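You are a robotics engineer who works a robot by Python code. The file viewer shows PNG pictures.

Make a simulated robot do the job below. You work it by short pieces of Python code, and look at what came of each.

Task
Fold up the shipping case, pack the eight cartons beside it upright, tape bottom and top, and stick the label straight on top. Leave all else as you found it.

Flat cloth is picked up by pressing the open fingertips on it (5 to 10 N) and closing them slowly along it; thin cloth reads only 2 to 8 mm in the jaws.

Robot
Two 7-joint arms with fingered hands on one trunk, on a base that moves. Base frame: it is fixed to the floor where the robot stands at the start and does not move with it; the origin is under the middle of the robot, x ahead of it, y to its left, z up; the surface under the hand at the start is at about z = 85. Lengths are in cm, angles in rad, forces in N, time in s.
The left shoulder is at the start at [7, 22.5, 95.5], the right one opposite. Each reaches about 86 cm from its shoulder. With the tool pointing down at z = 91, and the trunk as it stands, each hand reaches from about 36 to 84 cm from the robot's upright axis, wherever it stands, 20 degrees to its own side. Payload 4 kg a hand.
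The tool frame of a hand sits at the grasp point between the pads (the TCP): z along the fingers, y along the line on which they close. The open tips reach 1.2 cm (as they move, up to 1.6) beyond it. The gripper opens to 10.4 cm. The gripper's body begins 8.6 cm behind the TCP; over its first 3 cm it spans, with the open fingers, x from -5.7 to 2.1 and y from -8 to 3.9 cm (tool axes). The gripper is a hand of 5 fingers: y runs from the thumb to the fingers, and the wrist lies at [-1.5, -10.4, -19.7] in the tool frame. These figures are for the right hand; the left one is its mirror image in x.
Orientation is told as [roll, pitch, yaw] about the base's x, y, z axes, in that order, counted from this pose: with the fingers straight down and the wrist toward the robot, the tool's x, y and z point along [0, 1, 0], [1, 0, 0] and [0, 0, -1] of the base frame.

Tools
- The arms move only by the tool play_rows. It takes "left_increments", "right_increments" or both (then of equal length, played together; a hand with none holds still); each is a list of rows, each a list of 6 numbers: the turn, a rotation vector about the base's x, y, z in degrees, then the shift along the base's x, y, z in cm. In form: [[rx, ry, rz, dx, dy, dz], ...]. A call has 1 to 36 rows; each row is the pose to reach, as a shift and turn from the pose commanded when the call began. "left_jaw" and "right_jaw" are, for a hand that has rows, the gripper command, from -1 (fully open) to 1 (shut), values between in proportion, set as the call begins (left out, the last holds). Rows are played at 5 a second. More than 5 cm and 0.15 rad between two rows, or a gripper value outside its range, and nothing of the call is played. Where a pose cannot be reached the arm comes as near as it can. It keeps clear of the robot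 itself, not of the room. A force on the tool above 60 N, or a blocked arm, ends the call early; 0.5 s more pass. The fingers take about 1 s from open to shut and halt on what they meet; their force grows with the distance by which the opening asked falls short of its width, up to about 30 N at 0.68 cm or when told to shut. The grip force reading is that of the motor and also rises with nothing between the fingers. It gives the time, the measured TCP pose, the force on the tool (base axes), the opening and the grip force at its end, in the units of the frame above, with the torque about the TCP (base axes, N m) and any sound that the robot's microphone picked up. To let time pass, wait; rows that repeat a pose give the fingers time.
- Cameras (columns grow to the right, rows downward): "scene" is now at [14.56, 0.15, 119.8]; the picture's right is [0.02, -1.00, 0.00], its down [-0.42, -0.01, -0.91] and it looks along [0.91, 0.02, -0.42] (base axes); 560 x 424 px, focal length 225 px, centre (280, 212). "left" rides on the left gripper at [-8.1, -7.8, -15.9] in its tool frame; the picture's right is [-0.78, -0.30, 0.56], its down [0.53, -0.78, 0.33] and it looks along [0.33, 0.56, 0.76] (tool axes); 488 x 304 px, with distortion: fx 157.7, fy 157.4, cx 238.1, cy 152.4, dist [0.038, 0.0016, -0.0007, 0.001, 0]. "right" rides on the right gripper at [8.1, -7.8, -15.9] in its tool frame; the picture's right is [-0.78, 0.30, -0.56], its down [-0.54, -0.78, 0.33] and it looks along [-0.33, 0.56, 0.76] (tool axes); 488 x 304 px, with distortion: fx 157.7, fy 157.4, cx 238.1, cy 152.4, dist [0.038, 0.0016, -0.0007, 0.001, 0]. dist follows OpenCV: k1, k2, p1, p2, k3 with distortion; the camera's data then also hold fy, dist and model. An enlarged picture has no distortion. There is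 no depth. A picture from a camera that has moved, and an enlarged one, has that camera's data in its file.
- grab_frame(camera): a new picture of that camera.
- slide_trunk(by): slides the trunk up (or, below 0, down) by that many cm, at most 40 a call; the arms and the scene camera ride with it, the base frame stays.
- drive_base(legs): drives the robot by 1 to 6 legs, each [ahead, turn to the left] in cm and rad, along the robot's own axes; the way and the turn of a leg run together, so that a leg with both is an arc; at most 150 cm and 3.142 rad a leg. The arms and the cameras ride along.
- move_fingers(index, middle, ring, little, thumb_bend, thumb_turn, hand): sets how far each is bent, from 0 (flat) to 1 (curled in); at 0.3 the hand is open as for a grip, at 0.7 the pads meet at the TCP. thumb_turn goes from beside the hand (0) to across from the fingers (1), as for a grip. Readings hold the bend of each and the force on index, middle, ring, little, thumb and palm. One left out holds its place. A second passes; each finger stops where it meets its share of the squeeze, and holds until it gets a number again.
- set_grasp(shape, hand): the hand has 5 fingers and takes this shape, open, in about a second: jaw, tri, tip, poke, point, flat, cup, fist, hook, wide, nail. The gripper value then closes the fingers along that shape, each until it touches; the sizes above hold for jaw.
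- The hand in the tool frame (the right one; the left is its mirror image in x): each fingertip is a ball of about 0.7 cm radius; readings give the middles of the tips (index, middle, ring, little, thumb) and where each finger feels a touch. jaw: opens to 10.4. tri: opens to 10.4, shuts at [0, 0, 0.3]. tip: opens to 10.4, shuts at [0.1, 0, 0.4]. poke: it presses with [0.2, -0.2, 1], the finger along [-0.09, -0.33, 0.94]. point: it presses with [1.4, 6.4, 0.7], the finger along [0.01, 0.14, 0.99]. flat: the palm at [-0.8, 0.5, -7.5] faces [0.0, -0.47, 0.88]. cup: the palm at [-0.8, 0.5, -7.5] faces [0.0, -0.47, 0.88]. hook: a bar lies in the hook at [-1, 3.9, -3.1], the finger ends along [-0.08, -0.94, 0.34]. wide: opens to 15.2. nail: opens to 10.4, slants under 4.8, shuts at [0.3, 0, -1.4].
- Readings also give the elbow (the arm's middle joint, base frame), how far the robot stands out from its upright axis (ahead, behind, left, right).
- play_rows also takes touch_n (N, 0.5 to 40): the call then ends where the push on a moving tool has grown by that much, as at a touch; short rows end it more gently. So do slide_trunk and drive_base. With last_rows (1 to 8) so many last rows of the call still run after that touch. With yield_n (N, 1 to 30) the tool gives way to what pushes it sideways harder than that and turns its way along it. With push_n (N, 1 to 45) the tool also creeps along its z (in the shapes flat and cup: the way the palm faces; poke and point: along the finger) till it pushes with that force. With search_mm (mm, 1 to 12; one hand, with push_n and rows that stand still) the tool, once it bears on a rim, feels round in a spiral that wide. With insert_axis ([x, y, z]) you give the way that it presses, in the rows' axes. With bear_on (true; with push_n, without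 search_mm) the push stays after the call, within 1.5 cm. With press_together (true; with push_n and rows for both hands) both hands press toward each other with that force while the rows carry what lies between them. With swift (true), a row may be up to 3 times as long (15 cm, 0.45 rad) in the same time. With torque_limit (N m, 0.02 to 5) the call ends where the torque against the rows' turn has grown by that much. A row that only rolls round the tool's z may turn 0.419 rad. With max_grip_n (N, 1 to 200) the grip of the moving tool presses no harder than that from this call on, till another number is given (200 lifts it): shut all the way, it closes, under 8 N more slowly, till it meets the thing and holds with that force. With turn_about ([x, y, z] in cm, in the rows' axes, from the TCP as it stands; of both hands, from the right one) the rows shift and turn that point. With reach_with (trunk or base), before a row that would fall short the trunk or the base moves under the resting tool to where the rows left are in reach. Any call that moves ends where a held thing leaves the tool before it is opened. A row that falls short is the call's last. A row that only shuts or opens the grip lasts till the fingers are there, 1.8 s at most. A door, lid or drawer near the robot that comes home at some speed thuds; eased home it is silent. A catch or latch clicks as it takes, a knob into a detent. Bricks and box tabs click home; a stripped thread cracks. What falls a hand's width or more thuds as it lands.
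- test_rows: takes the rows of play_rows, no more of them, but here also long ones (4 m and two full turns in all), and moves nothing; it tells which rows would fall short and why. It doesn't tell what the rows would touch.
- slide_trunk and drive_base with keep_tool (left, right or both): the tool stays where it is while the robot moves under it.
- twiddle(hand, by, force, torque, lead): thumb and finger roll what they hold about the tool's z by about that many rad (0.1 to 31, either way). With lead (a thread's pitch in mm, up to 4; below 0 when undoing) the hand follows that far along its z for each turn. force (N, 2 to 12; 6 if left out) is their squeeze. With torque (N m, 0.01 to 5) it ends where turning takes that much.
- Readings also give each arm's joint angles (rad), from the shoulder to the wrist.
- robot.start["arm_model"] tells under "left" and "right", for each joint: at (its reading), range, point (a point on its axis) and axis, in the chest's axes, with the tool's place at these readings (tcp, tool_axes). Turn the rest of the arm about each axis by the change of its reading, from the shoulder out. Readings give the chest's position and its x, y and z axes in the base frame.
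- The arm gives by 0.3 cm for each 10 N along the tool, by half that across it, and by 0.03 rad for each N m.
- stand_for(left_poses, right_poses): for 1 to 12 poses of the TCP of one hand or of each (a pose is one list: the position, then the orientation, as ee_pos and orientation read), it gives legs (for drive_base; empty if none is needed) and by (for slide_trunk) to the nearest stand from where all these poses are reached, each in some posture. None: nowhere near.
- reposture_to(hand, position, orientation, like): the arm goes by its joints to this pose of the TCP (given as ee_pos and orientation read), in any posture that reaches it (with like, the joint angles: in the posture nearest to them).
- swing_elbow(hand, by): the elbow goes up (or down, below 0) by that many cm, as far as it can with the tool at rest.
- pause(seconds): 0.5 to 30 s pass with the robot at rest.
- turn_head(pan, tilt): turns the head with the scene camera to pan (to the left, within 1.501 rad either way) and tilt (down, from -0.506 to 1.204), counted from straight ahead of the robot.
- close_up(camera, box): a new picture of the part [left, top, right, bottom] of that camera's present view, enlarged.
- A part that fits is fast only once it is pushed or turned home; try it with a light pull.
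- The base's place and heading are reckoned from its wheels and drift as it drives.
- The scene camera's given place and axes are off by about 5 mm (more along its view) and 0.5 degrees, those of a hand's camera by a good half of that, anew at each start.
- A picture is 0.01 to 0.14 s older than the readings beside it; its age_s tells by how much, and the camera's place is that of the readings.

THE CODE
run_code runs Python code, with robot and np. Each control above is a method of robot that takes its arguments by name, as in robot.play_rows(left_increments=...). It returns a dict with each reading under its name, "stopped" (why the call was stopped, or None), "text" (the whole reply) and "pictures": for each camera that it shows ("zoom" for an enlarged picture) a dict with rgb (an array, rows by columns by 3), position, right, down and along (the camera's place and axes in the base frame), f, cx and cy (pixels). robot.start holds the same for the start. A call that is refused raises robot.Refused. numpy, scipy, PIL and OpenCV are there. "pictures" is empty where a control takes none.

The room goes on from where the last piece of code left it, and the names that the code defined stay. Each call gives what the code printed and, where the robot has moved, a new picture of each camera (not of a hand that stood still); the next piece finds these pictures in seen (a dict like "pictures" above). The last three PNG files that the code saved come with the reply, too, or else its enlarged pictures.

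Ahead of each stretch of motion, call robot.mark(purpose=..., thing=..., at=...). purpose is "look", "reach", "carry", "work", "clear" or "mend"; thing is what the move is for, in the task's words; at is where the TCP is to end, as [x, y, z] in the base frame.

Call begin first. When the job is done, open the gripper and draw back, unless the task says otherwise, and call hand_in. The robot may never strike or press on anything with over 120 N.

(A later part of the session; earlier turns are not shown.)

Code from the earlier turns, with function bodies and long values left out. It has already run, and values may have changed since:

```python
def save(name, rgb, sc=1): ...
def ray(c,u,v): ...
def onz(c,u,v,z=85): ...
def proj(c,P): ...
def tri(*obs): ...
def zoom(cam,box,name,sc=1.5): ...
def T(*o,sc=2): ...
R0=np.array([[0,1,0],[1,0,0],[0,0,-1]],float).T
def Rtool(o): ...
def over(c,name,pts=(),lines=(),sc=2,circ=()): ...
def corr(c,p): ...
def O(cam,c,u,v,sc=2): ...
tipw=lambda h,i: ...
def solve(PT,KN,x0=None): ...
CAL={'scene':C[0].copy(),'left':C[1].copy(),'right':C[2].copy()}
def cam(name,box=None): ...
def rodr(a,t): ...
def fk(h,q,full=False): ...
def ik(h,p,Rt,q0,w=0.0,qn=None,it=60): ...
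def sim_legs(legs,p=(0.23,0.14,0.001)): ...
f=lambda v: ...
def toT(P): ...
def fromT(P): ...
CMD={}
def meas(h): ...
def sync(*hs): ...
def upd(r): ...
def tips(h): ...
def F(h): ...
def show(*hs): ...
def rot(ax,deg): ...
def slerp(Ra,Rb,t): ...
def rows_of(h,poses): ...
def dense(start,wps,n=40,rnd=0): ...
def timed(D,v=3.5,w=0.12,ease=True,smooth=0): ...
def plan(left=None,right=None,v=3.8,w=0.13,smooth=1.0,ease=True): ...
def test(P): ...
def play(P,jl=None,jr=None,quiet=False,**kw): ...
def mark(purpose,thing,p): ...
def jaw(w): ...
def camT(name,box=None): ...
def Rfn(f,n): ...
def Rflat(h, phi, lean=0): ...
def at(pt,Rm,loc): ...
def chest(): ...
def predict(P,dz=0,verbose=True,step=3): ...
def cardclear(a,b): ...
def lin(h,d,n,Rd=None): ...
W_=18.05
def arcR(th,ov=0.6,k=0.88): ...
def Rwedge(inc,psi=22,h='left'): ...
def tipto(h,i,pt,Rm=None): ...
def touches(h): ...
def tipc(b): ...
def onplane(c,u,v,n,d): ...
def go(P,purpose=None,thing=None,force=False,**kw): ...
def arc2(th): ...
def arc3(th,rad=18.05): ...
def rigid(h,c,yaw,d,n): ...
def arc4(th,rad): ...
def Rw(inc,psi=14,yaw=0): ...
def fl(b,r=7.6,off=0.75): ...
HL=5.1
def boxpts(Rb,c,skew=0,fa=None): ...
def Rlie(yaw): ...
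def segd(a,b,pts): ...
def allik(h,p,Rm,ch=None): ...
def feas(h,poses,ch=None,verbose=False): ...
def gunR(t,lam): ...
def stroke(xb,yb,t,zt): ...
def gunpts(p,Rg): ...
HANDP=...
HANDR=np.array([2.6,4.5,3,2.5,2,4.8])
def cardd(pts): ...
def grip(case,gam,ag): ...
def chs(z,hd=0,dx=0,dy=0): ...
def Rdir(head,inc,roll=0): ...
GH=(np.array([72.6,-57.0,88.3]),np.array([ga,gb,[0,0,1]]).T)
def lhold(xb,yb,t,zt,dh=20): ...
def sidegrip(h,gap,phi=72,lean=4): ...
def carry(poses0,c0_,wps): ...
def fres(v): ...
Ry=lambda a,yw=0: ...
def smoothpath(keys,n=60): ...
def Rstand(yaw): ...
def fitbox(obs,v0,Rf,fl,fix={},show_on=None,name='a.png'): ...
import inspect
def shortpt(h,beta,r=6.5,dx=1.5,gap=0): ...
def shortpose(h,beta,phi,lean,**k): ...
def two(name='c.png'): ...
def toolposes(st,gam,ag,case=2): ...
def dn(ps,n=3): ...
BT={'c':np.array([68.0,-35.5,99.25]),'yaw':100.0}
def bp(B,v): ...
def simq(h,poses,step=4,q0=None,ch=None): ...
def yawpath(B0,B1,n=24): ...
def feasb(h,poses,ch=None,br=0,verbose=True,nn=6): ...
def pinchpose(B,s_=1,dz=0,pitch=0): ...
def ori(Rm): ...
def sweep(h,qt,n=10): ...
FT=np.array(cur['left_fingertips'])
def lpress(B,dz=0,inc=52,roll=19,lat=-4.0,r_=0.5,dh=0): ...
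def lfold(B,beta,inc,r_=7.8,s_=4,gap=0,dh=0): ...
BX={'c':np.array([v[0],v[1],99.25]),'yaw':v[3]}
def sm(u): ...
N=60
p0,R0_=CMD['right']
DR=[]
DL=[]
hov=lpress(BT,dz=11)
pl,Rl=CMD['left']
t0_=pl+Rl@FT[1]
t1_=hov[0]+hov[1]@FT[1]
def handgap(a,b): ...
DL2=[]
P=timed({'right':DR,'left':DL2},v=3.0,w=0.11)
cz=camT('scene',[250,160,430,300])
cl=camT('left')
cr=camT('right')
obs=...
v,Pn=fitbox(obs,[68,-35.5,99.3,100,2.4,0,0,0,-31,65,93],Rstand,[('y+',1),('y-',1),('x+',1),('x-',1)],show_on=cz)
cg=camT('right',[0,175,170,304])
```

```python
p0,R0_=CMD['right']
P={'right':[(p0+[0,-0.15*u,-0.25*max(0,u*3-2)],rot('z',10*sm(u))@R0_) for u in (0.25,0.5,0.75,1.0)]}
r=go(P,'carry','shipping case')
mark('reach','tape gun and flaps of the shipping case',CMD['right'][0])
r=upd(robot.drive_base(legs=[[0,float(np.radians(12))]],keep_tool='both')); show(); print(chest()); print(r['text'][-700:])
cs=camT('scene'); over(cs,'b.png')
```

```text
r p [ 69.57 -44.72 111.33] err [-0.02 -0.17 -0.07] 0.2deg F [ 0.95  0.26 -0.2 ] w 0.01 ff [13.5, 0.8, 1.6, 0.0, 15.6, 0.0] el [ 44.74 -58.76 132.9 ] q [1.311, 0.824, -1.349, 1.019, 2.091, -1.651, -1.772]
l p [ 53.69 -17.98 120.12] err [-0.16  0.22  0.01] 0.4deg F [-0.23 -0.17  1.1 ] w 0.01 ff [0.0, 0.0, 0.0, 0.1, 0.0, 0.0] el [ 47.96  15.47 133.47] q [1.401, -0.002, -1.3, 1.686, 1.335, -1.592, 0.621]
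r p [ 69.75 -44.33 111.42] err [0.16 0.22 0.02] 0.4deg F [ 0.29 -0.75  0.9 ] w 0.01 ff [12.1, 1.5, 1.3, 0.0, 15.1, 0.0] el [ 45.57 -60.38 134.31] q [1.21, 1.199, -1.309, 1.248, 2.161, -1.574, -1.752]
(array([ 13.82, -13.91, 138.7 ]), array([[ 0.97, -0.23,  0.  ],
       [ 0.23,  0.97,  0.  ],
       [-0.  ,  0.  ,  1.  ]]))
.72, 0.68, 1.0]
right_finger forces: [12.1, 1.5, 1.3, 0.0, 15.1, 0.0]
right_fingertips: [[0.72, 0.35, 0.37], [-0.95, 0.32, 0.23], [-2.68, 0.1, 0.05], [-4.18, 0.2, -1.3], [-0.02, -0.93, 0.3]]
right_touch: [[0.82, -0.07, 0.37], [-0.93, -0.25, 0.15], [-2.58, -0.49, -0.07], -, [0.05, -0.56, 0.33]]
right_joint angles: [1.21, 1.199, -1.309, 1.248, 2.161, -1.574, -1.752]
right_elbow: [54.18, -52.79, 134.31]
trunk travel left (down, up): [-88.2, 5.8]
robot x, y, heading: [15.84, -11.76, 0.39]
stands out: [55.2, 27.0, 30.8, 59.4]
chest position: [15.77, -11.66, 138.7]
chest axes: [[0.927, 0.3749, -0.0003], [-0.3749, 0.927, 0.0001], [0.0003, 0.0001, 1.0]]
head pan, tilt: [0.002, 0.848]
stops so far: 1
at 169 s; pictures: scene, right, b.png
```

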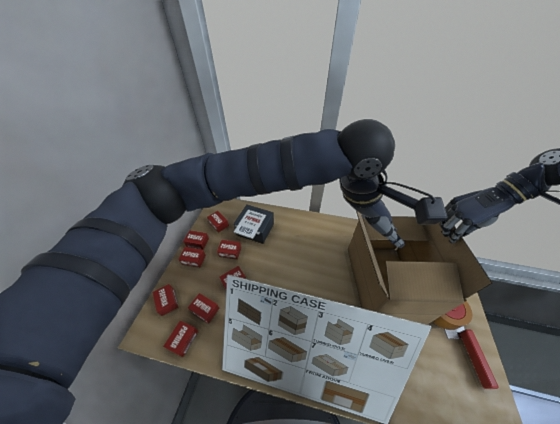

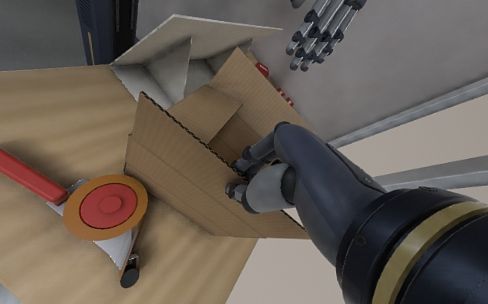

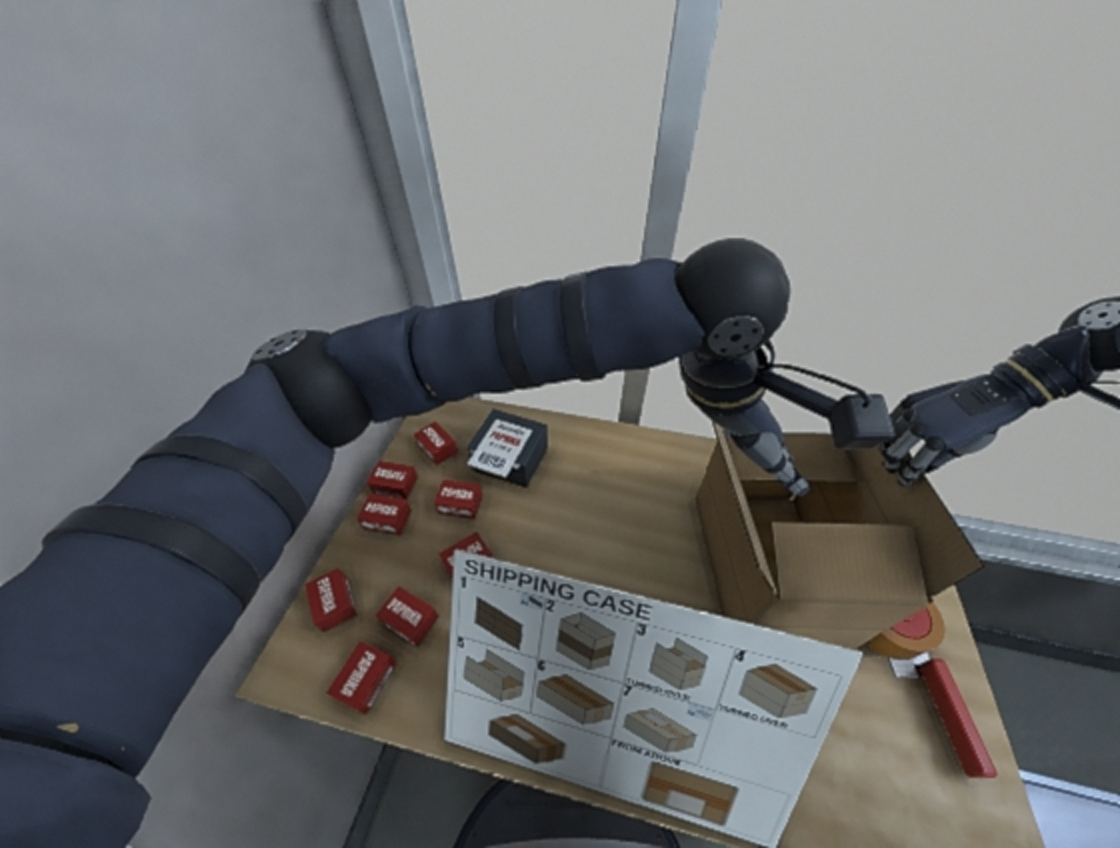

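```python
cz=camT('scene',[325,180,505,340]); over(cz,'b.png',pts=[(46.9,7.3,111.8),(46.2,-34.7,111.8)]); cl=camT('left'); cr=camT('right'); two()
over(cs,'a.png',pts=[(46.9,7.3,111.8),(46.2,-34.7,111.8),(82.4,16.5,92.65),(81.2,8.9,92.65),(69.9,10.5,92.65),(71.0,18.1,92.65),GH[0]+[0,0,2.6]]); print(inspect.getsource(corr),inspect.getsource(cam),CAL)
```

```text
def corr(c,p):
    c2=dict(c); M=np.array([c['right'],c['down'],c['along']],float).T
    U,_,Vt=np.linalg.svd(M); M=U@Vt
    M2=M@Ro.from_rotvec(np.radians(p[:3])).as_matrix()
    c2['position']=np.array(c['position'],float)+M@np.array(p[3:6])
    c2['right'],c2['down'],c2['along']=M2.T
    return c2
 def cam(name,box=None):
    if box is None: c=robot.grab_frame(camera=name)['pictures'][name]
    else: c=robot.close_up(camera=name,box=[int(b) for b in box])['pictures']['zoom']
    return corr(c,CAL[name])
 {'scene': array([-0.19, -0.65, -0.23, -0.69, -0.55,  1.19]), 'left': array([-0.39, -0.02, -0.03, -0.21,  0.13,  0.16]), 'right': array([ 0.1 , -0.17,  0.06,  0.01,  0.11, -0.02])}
at 169 s; pictures: b.png, c.png, a.png
```

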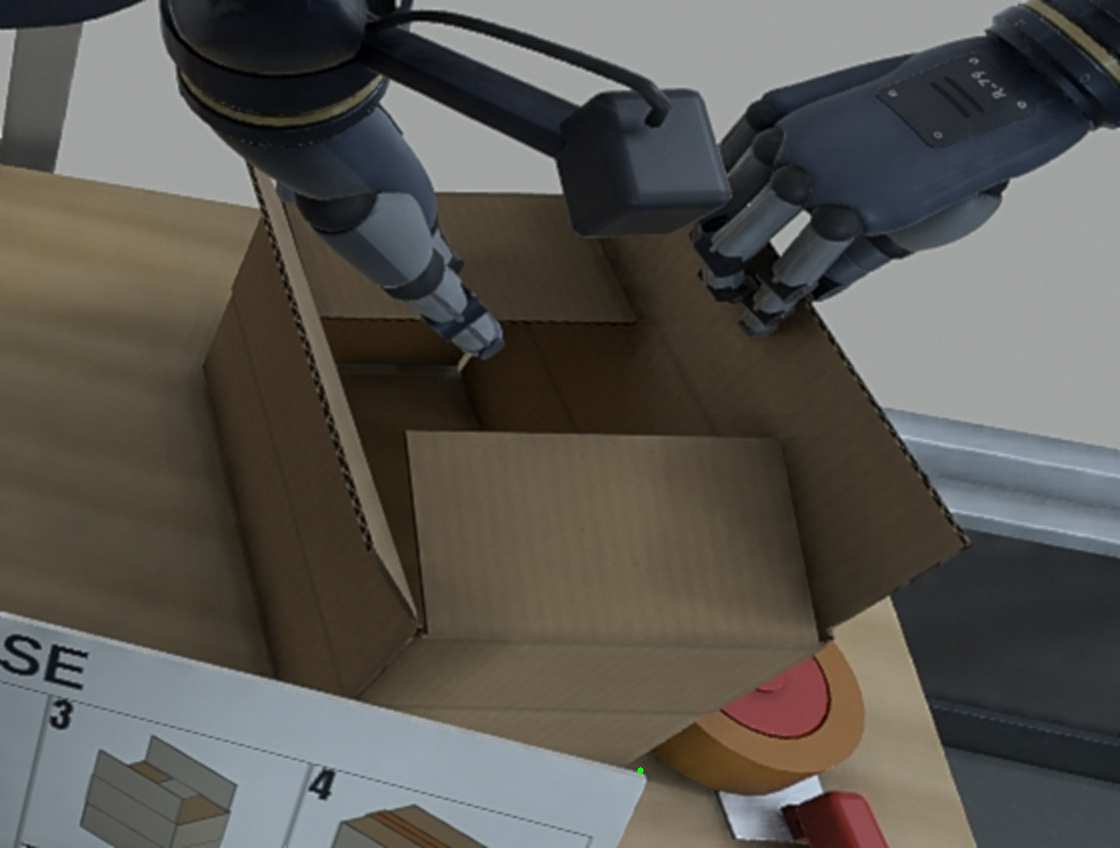

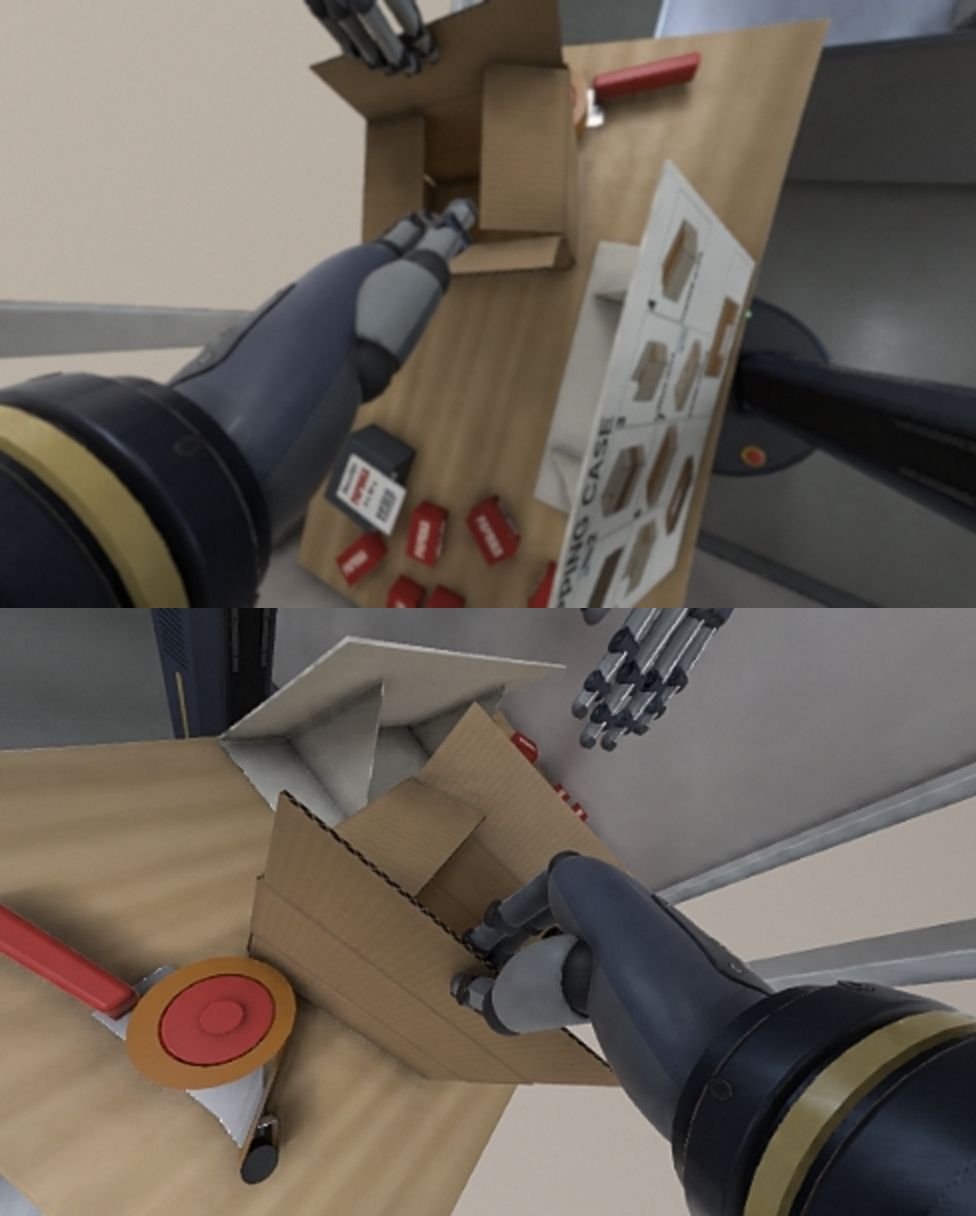

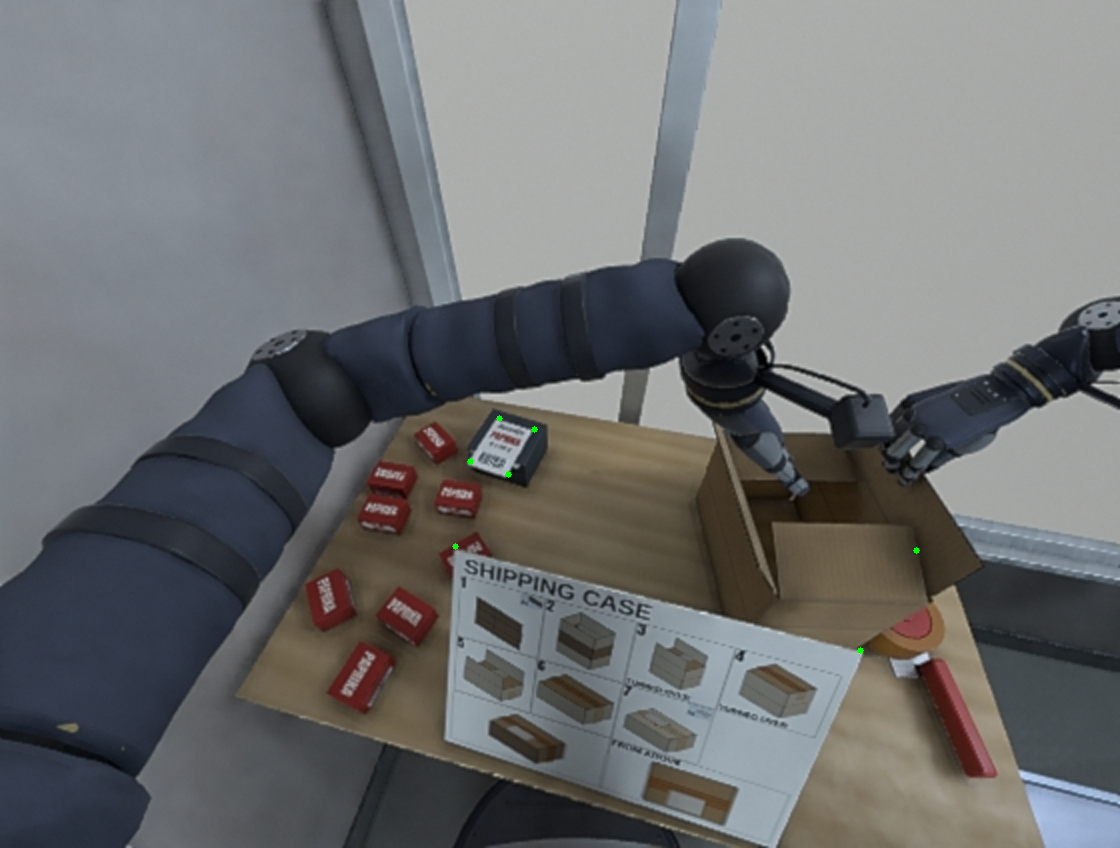

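```python
obs=[(('y+',1,1,'t'),cz,971,544),(('y-',1,1,'t'),cz,368,552),(('x+',1,-1,'t'),cz,406,431),(('x+',1,1,'t'),cz,779,438),
(('x+',1,-1,'w'),cz,420,638),(('x+',1,1,'w'),cz,822,646),(('x+',-1,1,'w'),cz,713,713),(('x-',1,1,'t'),cz,636,321),(('y-',-1,-1,'t'),cz,205,366),
(('y+',1,1,'t'),cr,280,185),(('y+',-1,1,'t'),cr,251,345),(('y+',-1,-1,'t'),cr,424,471),(('y-',1,1,'t'),cr,474,95),(('x+',1,-1,'t'),cr,485,210),(('y+',1,-1,'t'),cl,310,66),(('x+',1,1,'t'),cl,485,66)]
v,Pn=fitbox(obs,[68,-35.5,99.3,100,2.4,0,0,0,-31,65,93],Rstand,[('y+',1),('y-',1),('x+',1),('x-',1)],show_on=cz)
def gunlines(p,Rg):
    Ls=[]
    def circ(a,b,r_,w,n=20):
        pts=[np.array([a+r_*np.cos(k),b+r_*np.sin(k),w]) for k in np.linspace(0,2*np.pi,n+1)]; return list(zip(pts[:-1],pts[1:]))
    Ls+=circ(0,0,1.1,2.6,12)+circ(10.47,5.77,4.8,2.4)
    for w in (-1.7,1.7):
        q=[(16.5,1.9,w),(29.2,1.9,w),(29.2,3.9,w),(16.5,3.9,w)]; Ls+=[(q[i],q[(i+1)%4]) for i in range(4)]
    Ls+=[((0.9,2.42,-2.5),(0.9,2.42,2.5)),((0,0,-2.6),(0,0,2.6))]
    return [(p+Rg@np.array(a,float),p+Rg@np.array(b,float)) for a,b in Ls]
cg2=camT('right',[0,135,190,304]); over(cg2,'b.png',lines=gunlines(*GH)); cg3=camT('scene',[415,290,515,400]); over(cg3,'c.png',lines=gunlines(*GH))
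```

```text
fit [ 67.71 -35.66  99.09 104.68   2.2   -0.22   0.04  -0.88 -29.54  65.97  90.87] res 2.9
at 169 s; pictures: a.png, b.png, c.png
```

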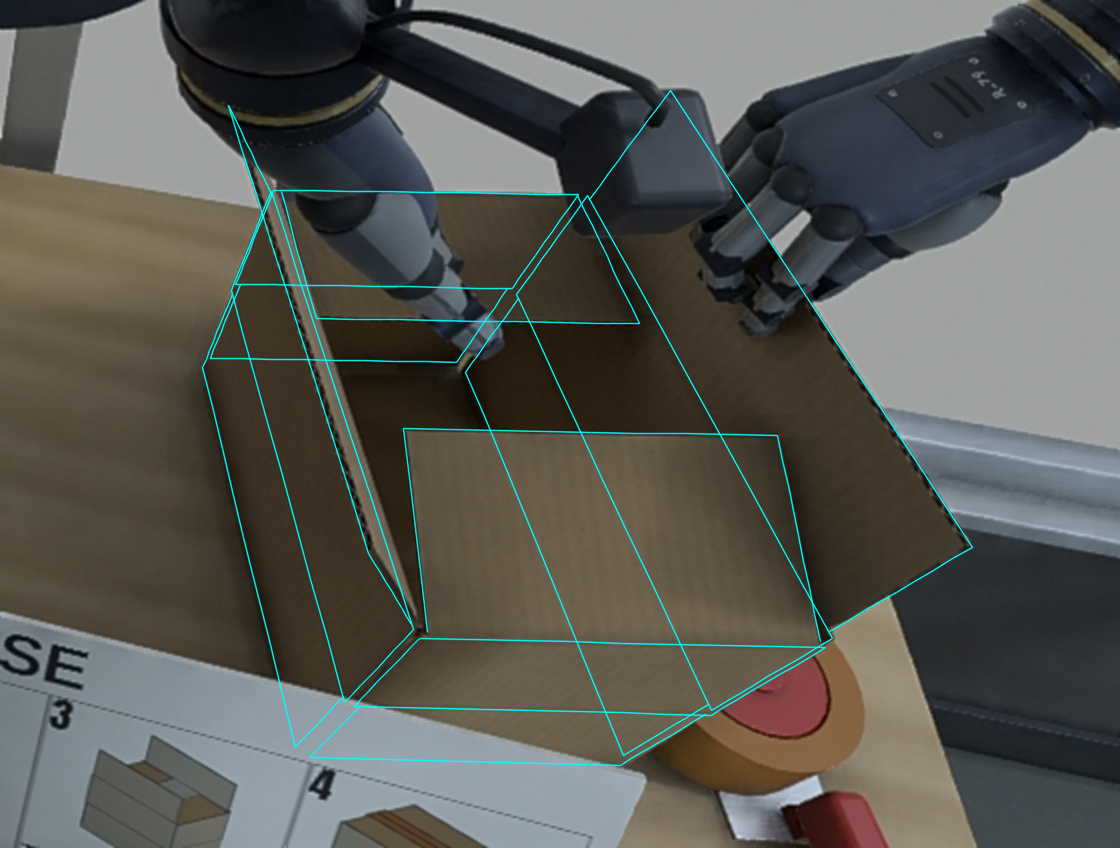

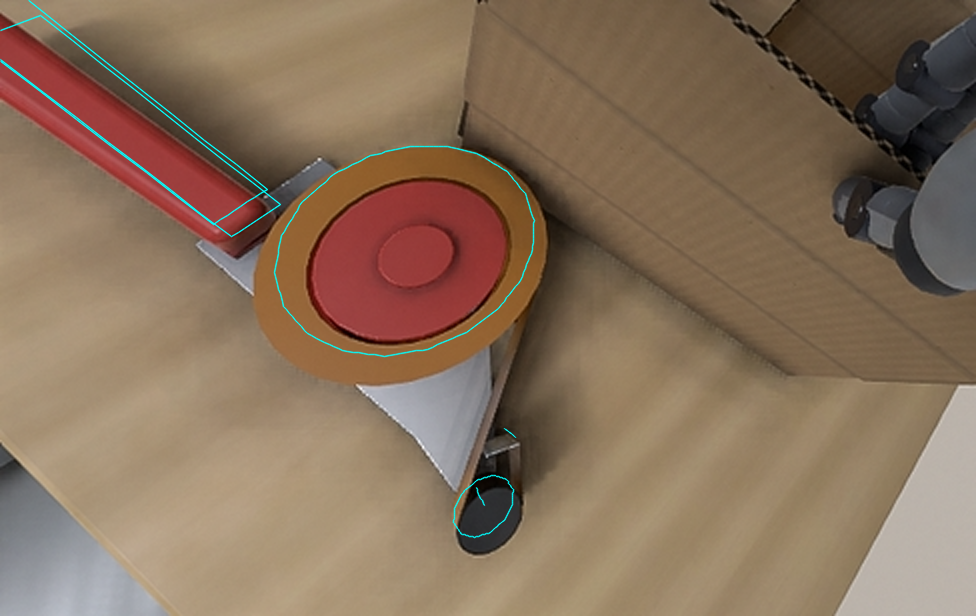

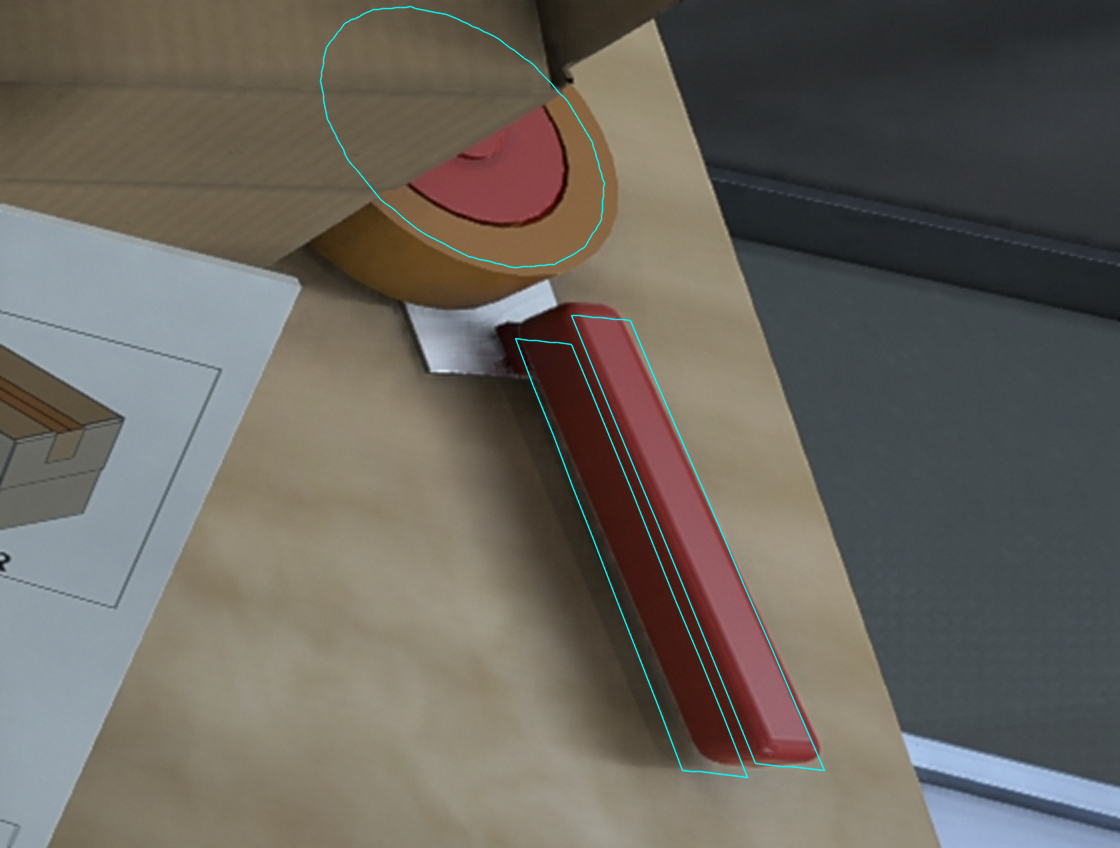

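```python
BX={'c':np.array([67.7,-35.66,99.15]),'yaw':104.7}
sync('left')
hov=lpress(BX,dz=8,r_=0.9,roll=20); pr=lpress(BX,dz=2.5,r_=0.9,roll=20)
P=plan(left=[hov,pr],v=3.0); print(test(P)); _=predict(P,step=3)
print([round(handgap(a,CMD['right']),1) for a in P['left']]); print([(FT@b.T+a)[:,2].min().round(1) for a,b in P['left']])
# clearance of fingers over the left flap tip
tipline=np.array([bp(BX,[s_,-(W_/2+4.6),HL+7.9]) for s_ in np.linspace(-12.7,12.7,26)])
fpts=np.vstack([FT+k*np.array([0,-0.88,-0.47]) for k in (0,3,6,9,12)])
print([np.linalg.norm((fpts@b.T+a)[:,None]-tipline[None],axis=2).min().round(1) for a,b in P['left']+[lpress(BX,dz=-0.3,r_=0.9,roll=20)]])
```

```text
every row is in reach
l 2 e0.0 el [ 48.19  11.1  134.58] wr [ 51.2  -19.34 140.01] card 16.6 [ 1.43 -0.13 -1.41  1.67  1.22 -1.56  0.49]
l 5 e0.0 el [ 48.16   6.42 135.29] wr [ 47.13 -24.61 136.41] card 17.0 [ 1.46 -0.27 -1.56  1.64  1.08 -1.51  0.35]
l 8 e0.0 el [ 47.7    5.59 132.75] wr [ 46.59 -25.39 130.74] card 13.4 [ 1.39 -0.29 -1.68  1.6   0.98 -1.43  0.36]
[np.float64(19.9), np.float64(18.6), np.float64(17.4), np.float64(16.4), np.float64(15.6), np.float64(15.1), np.float64(14.8), np.float64(14.9), np.float64(15.1)]
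[np.float64(117.5), np.float64(116.7), np.float64(115.9), np.float64(115.0), np.float64(114.1), np.float64(112.8), np.float64(110.9), np.float64(108.4), np.float64(107.2)]
[np.float64(5.9), np.float64(6.1), np.float64(6.6), np.float64(7.4), np.float64(7.8), np.float64(7.6), np.float64(6.8), np.float64(5.5), np.float64(4.9), np.float64(3.3)]
at 169 s; pictures: scene
```

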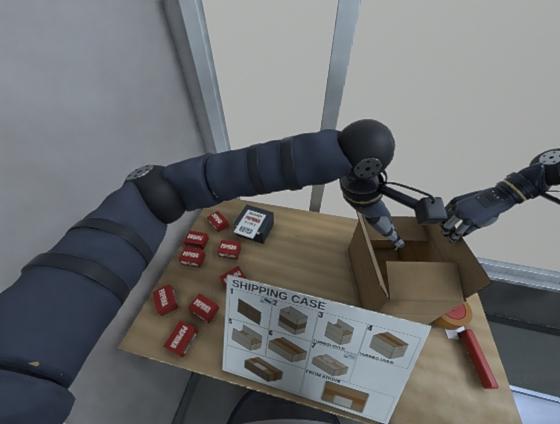

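```python
P['left']+=[lpress(BX,dz=z,r_=0.9,roll=20) for z in (1.6,0.9,0.3,-0.1,-0.45)]
r=go(P,'work','short flap of the shipping case'); show('right'); print(tips('left'),touches('left'))
cz=camT('scene',[325,180,505,340]); over(cz,'b.png')
```

```text
l p [ 53.13 -25.39 106.48] err [ 0.12 -0.06  0.12] 1.3deg F [-1.46  3.66  7.  ] w 0.01 ff [0.2, 6.0, 0.0, 0.0, 0.1, 0.1] el [ 46.17   6.28 126.52] q [1.176, -0.264, -1.613, 1.588, 0.785, -1.496, 0.264]
r p [ 69.78 -44.22 111.43] err [0.19 0.32 0.03] 0.5deg F [ 2.21 -0.74  1.4 ] w 0.01 ff [7.0, 2.8, 1.5, 0.3, 12.9, 0.0] el [ 45.69 -60.27 134.44] q [1.225, 1.199, -1.33, 1.244, 2.168, -1.569, -1.758]
[[ 55.08 -34.97 104.84]
 [ 57.75 -35.27 104.89]
 [ 59.27 -34.12 106.17]
 [ 60.14 -32.07 108.8 ]
 [ 50.49 -33.4  107.09]] [None, array([ 57.72, -35.46, 104.38]), None, None, None]
at 172 s; pictures: scene, left, b.png
```

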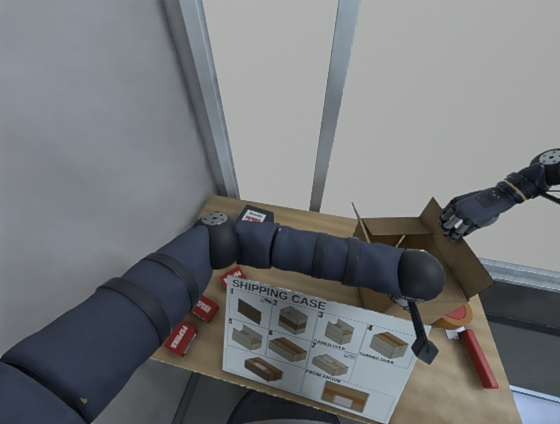

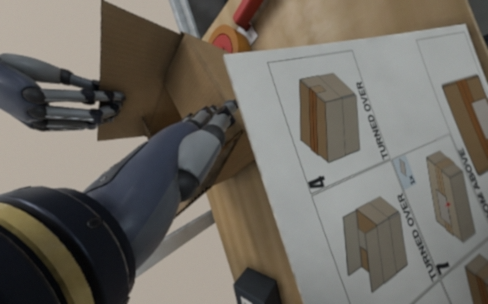

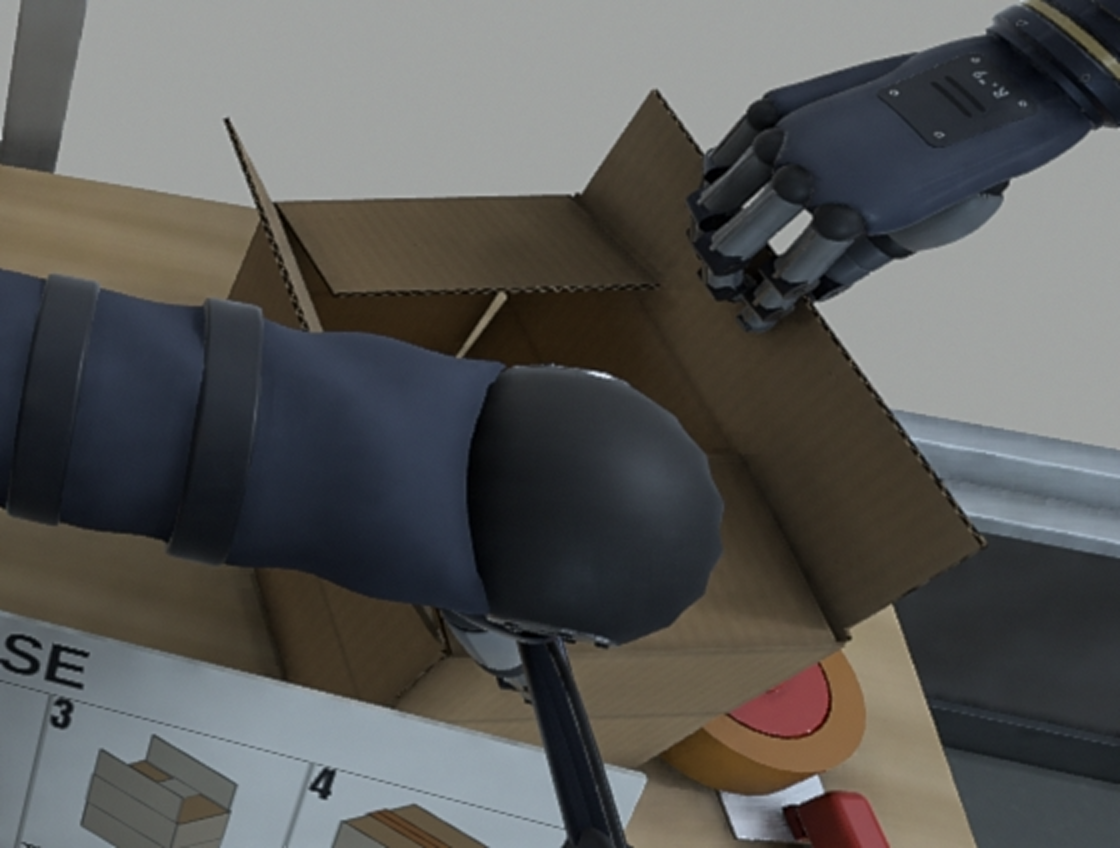

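```python
cl=camT('left'); cr=camT('right'); two()
obs=[(('y+',1,1,'t'),cz,987,543),(('y+',1,-1,'t'),cz,655,89),(('y-',1,-1,'t'),cz,225,118),(('x+',1,1,'t'),cz,744,453),
(('x+',1,-1,'w'),cz,447,654),(('x+',1,1,'w'),cz,840,645),(('x+',-1,-1,'w'),cz,392,709),(('x-',1,1,'t'),cz,659,284),(('x-',1,-1,'t'),cz,333,292),(('x-',1,1,'w'),cz,574,195),
(('y+',1,-1,'t'),cl,196,280),(('y+',1,1,'t'),cl,204,2)]
v,Pn=fitbox(obs,[68,-35.5,99.15,106,2.4,0,0,0,-31,88,80],Rstand,[('y+',1),('y-',1),('x+',1),('x-',1)],fix={2:99.15},show_on=cz)
Rb=rot('z',-v[3]); print([ (Rb@(t-v[:3]))[[1,0,2]].round(2) for t in tips('left')[:2]])
```

```text
fit [ 67.64 -36.16  99.15 107.92   3.29  -0.85  -0.49   1.93 -29.33  90.16  73.38] res 5.7
[array([11.58,  5.  ,  5.69]), array([9.14, 3.89, 5.74])]
at 172 s; pictures: c.png, a.png
```

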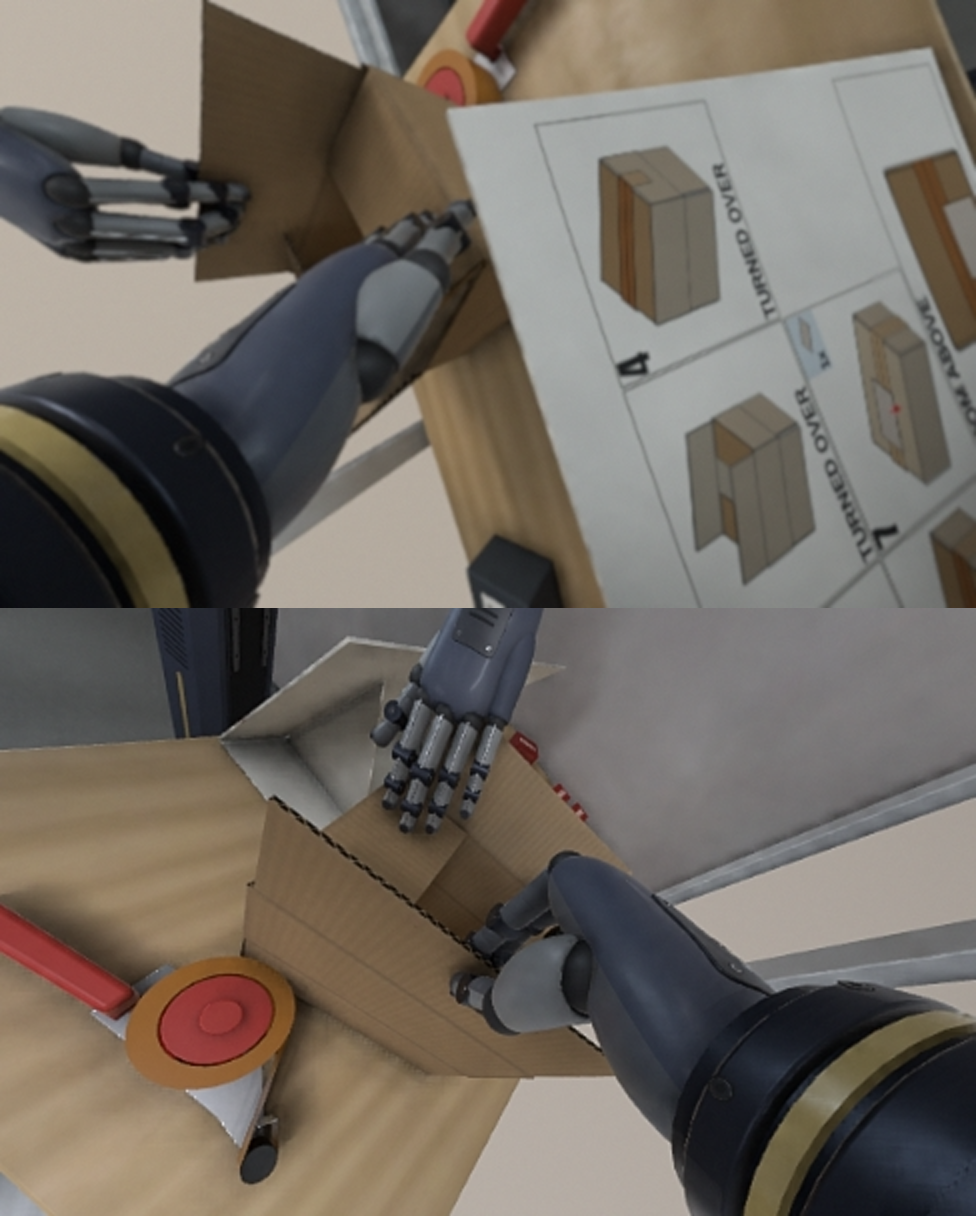

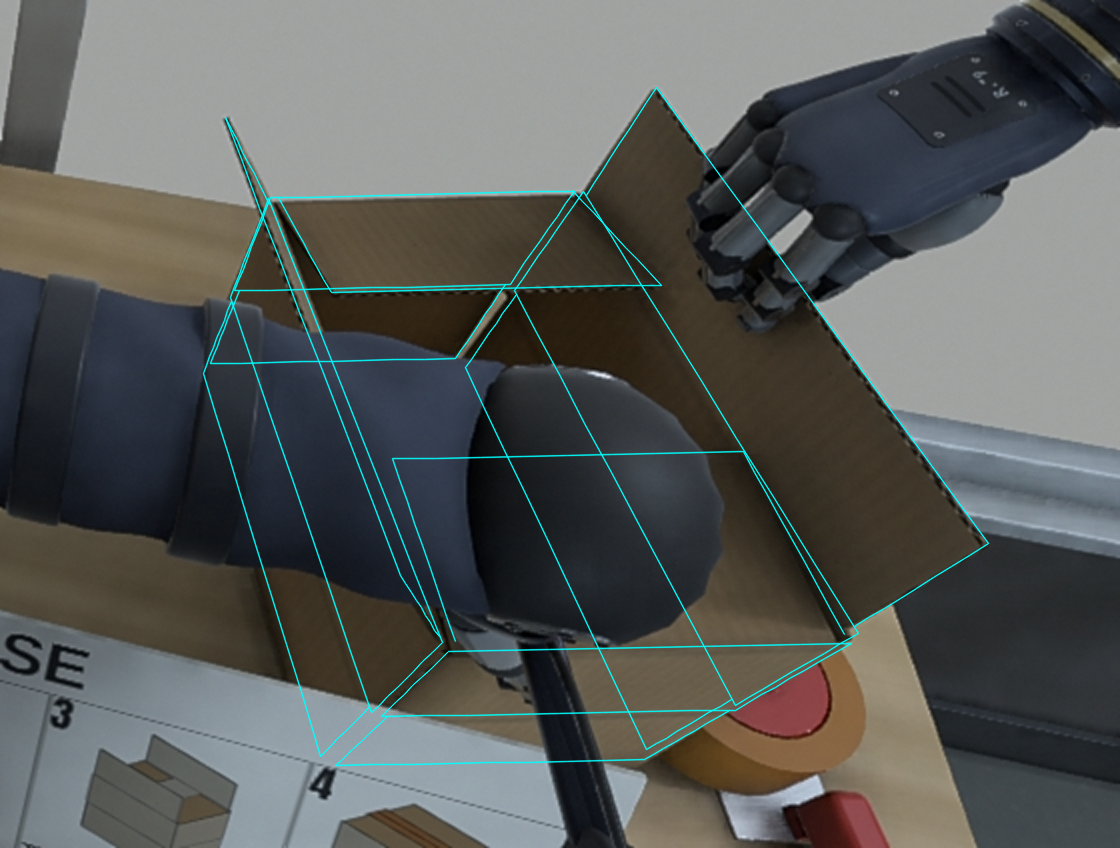

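```python
BX={'c':np.array([67.62,-36.0,99.15]),'yaw':107.3}
JM=np.array([-1.1,5.75,0.4])   # middle tip, open jaw, right
def rfold(B,beta,pitch=15,r_=5.8,s_=7,gap=0,dz=0):
    b=np.radians(beta)
    v=[s_,W_/2-r_*np.sin(b)+(1.0+gap)*np.cos(b),HL+r_*np.cos(b)+(1.0+gap)*np.sin(b)+dz]
    return at(bp(B,v),rot('z',B['yaw'])@rot('y',-pitch)@R0,JM)
p0,R0_=CMD['right']
e=rfold(BX,0,gap=1.0); e1=rfold(BX,0,gap=1.3,dz=5.3)
wps=[(p0+[0,0,4.3],R0_),e1,e]
Pr=plan(right=wps,v=2.8)['right']; Pr=[(p0,R0_),(p0+[0,0,0.6],R0_)]+Pr
pl,Rl=CMD['left']; n=len(Pr)
P={'right':Pr,'left':[(pl+np.array([-0.1,0.35,-0.3])*min(1,(i+1)/2),Rl) for i in range(n)]}
print(test(P)); _=predict({'right':Pr},step=4)
inv=lambda B,p:(rot('z',-B['yaw'])@(np.array(p)-B['c']))[[1,0,2]]*[1,-1,1]
print(np.array([inv(BX,a+b@JM) for a,b in Pr]))
```

```text
every row is in reach
r 3 e0.0 el [ 44.75 -61.02 135.52] wr [ 75.2  -55.09 133.84] card 23.9 [ 1.27  1.23 -1.31  1.27  2.18 -1.63 -1.72]
r 7 e0.0 el [ 41.05 -63.32 135.77] wr [ 71.48 -67.04 130.73] card 25.0 [ 1.16  1.36 -1.31  1.08  2.39 -1.74 -1.93]
r 10 e0.0 el [ 41.58 -62.84 134.31] wr [ 70.79 -68.4  125.29] card 24.4 [ 1.06  1.33 -1.35  0.99  2.43 -1.7  -2.07]
[[ 0.16  2.9  12.15]
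 [ 0.16  2.9  12.75]
 [ 0.16  2.9  13.58]
 [ 0.59  3.38 15.44]
 [ 1.61  4.67 16.34]
 [ 3.17  6.57 16.35]
 [ 4.76  8.53 16.29]
 [ 6.12 10.24 15.93]
 [ 6.87 11.08 14.49]
 [ 7.   11.09 12.07]
 [ 7.   11.02 10.9 ]]
at 172 s; pictures: scene
```

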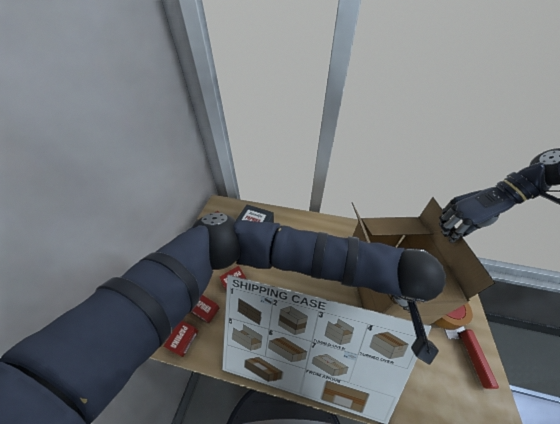

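```python
r=go(P,'reach','long flap of the shipping case',jr=-1.0,max_grip_n=200)
cz=camT('scene',[325,180,505,340]); cl=camT('left'); cr=camT('right'); over(cz,'b.png'); two(); print(tips('right'),touches('left'))
```

```text
r p [ 64.87 -53.97 108.97] err [0.02 0.36 0.02] 0.3deg F [-0.03 -0.2   0.5 ] w 10.4 ff [0.0, 0.1, 0.0, 0.0, 0.0, 0.0] el [ 41.62 -62.87 133.92] q [1.019, 1.323, -1.29, 1.007, 2.409, -1.703, -2.053]
l p [ 52.96 -25.2  106.13] err [ 0.05 -0.22  0.07] 1.0deg F [1.39 0.5  3.9 ] w 0.01 ff [4.1, 0.2, 0.1, 0.0, 0.0, 0.0] el [ 45.91   5.88 126.5 ] q [1.171, -0.258, -1.618, 1.59, 0.785, -1.494, 0.265]
[[ 62.54 -48.69 110.13]
 [ 64.14 -48.09 110.1 ]
 [ 65.75 -47.59 110.48]
 [ 67.58 -48.06 112.09]
 [ 66.64 -59.5  107.18]] [array([ 54.93, -34.81, 103.89]), None, None, None, None]
at 175 s; pictures: scene, right, left, b.png, c.png
```

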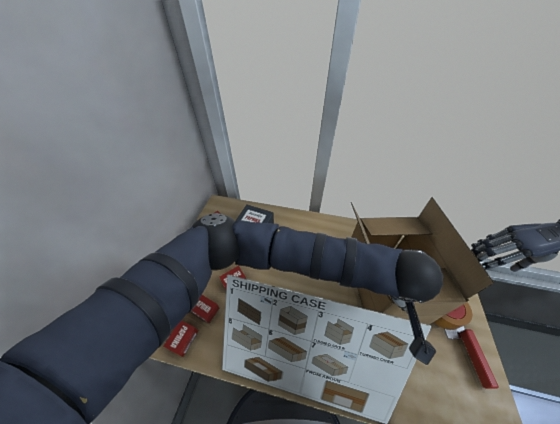

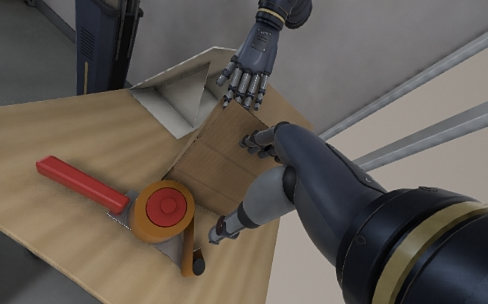

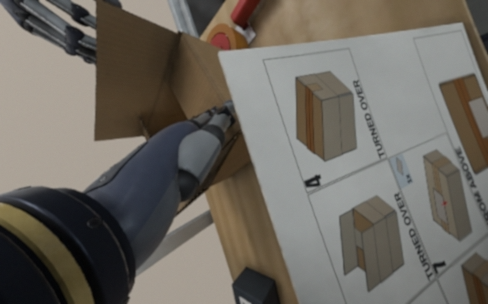

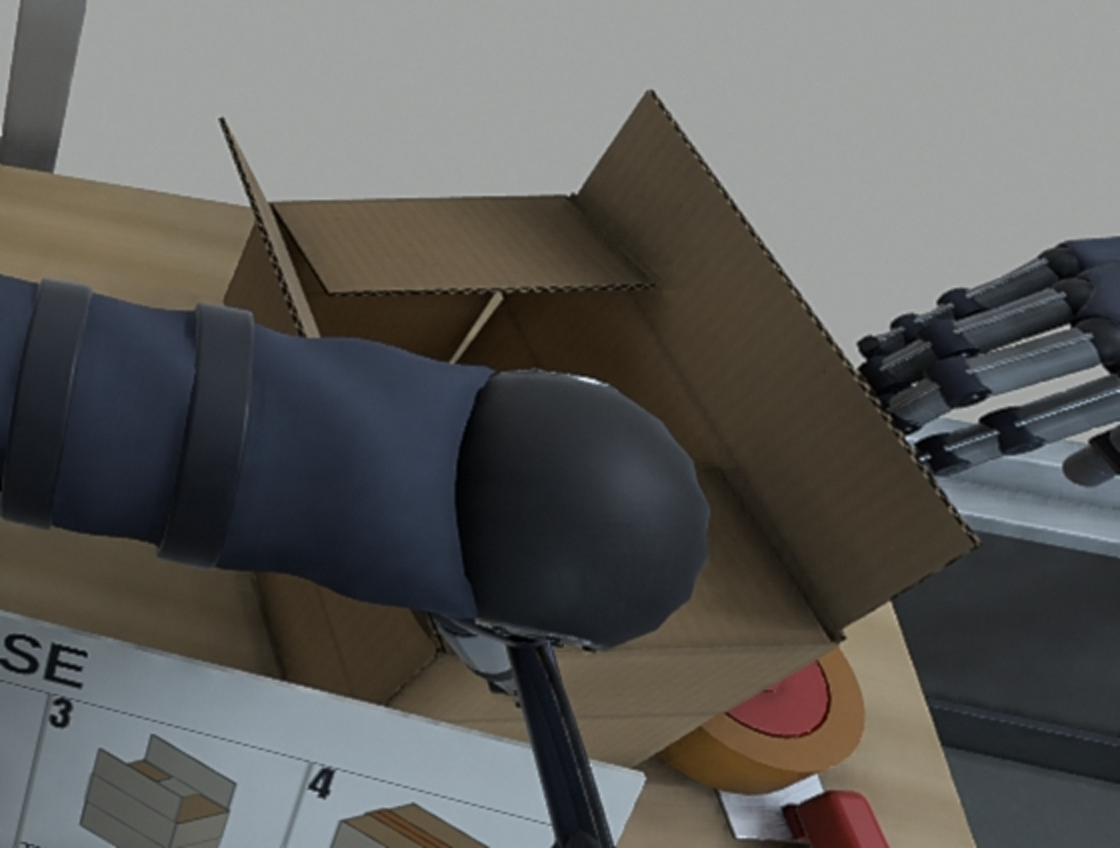

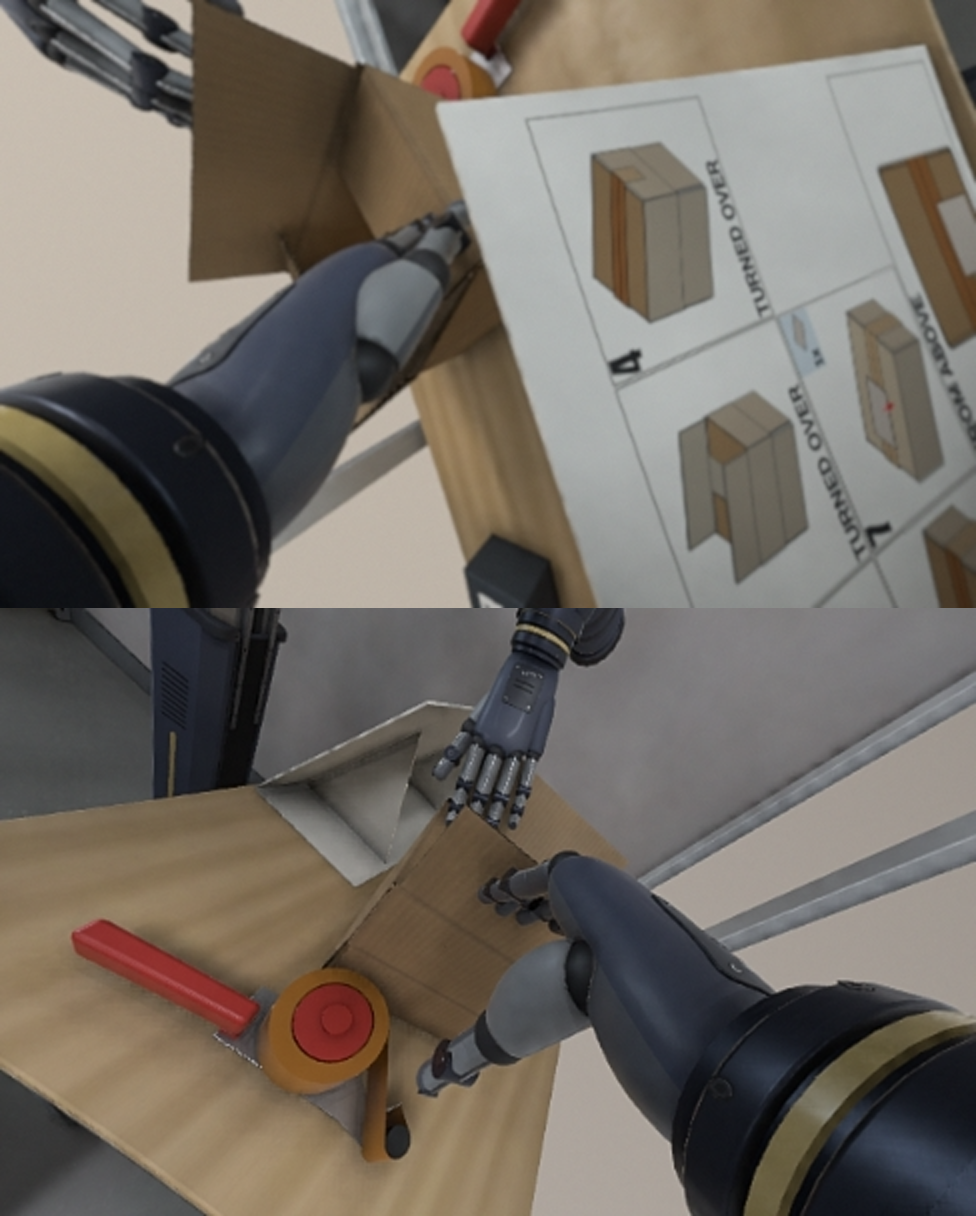

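```python
cgA=camT('right',[25,145,225,295]); over(cgA,'a.png')
BX={'c':np.array([67.6,-35.85,99.15]),'yaw':107.3}
pl,Rl=CMD['left']
bs=[0,0,3,8,14,20,26,31,36]
P={'right':[rfold(BX,0,gap=0.6)]+[rfold(BX,b) for b in bs[1:]],'left':[(pl+np.array([0,0,-0.7])*min(1,(i+1)/2),Rl) for i in range(len(bs))]}
r=go(P,'work','long flap of the shipping case')
cz=camT('scene',[325,180,505,340]); over(cz,'b.png'); print(touches('right'),touches('left'))
```

```text
r p [ 63.61 -49.73 108.68] err [0.15 0.06 0.25] 0.3deg F [ 3.64 -6.63  4.7 ] w 10.37 ff [4.5, 3.6, 0.0, 0.1, 0.0, 0.1] el [ 39.94 -63.64 134.76] q [0.972, 1.377, -1.278, 1.222, 2.443, -1.562, -1.965]
l p [ 52.91 -25.03 105.7 ] err [ 0.   -0.05  0.34] 2.5deg F [-0.89  6.71 12.8 ] w 0.01 ff [13.9, 0.1, 0.1, 0.0, 0.0, 0.1] el [ 45.69   6.84 125.92] q [1.159, -0.239, -1.621, 1.607, 0.764, -1.47, 0.272]
[array([ 60.69, -43.77, 109.83]), array([ 62.58, -43.2 , 109.91]), None, None, None] [array([ 54.81, -35.25, 103.66]), None, None, None, None]
at 177 s; pictures: scene, right, left, a.png, b.png
```

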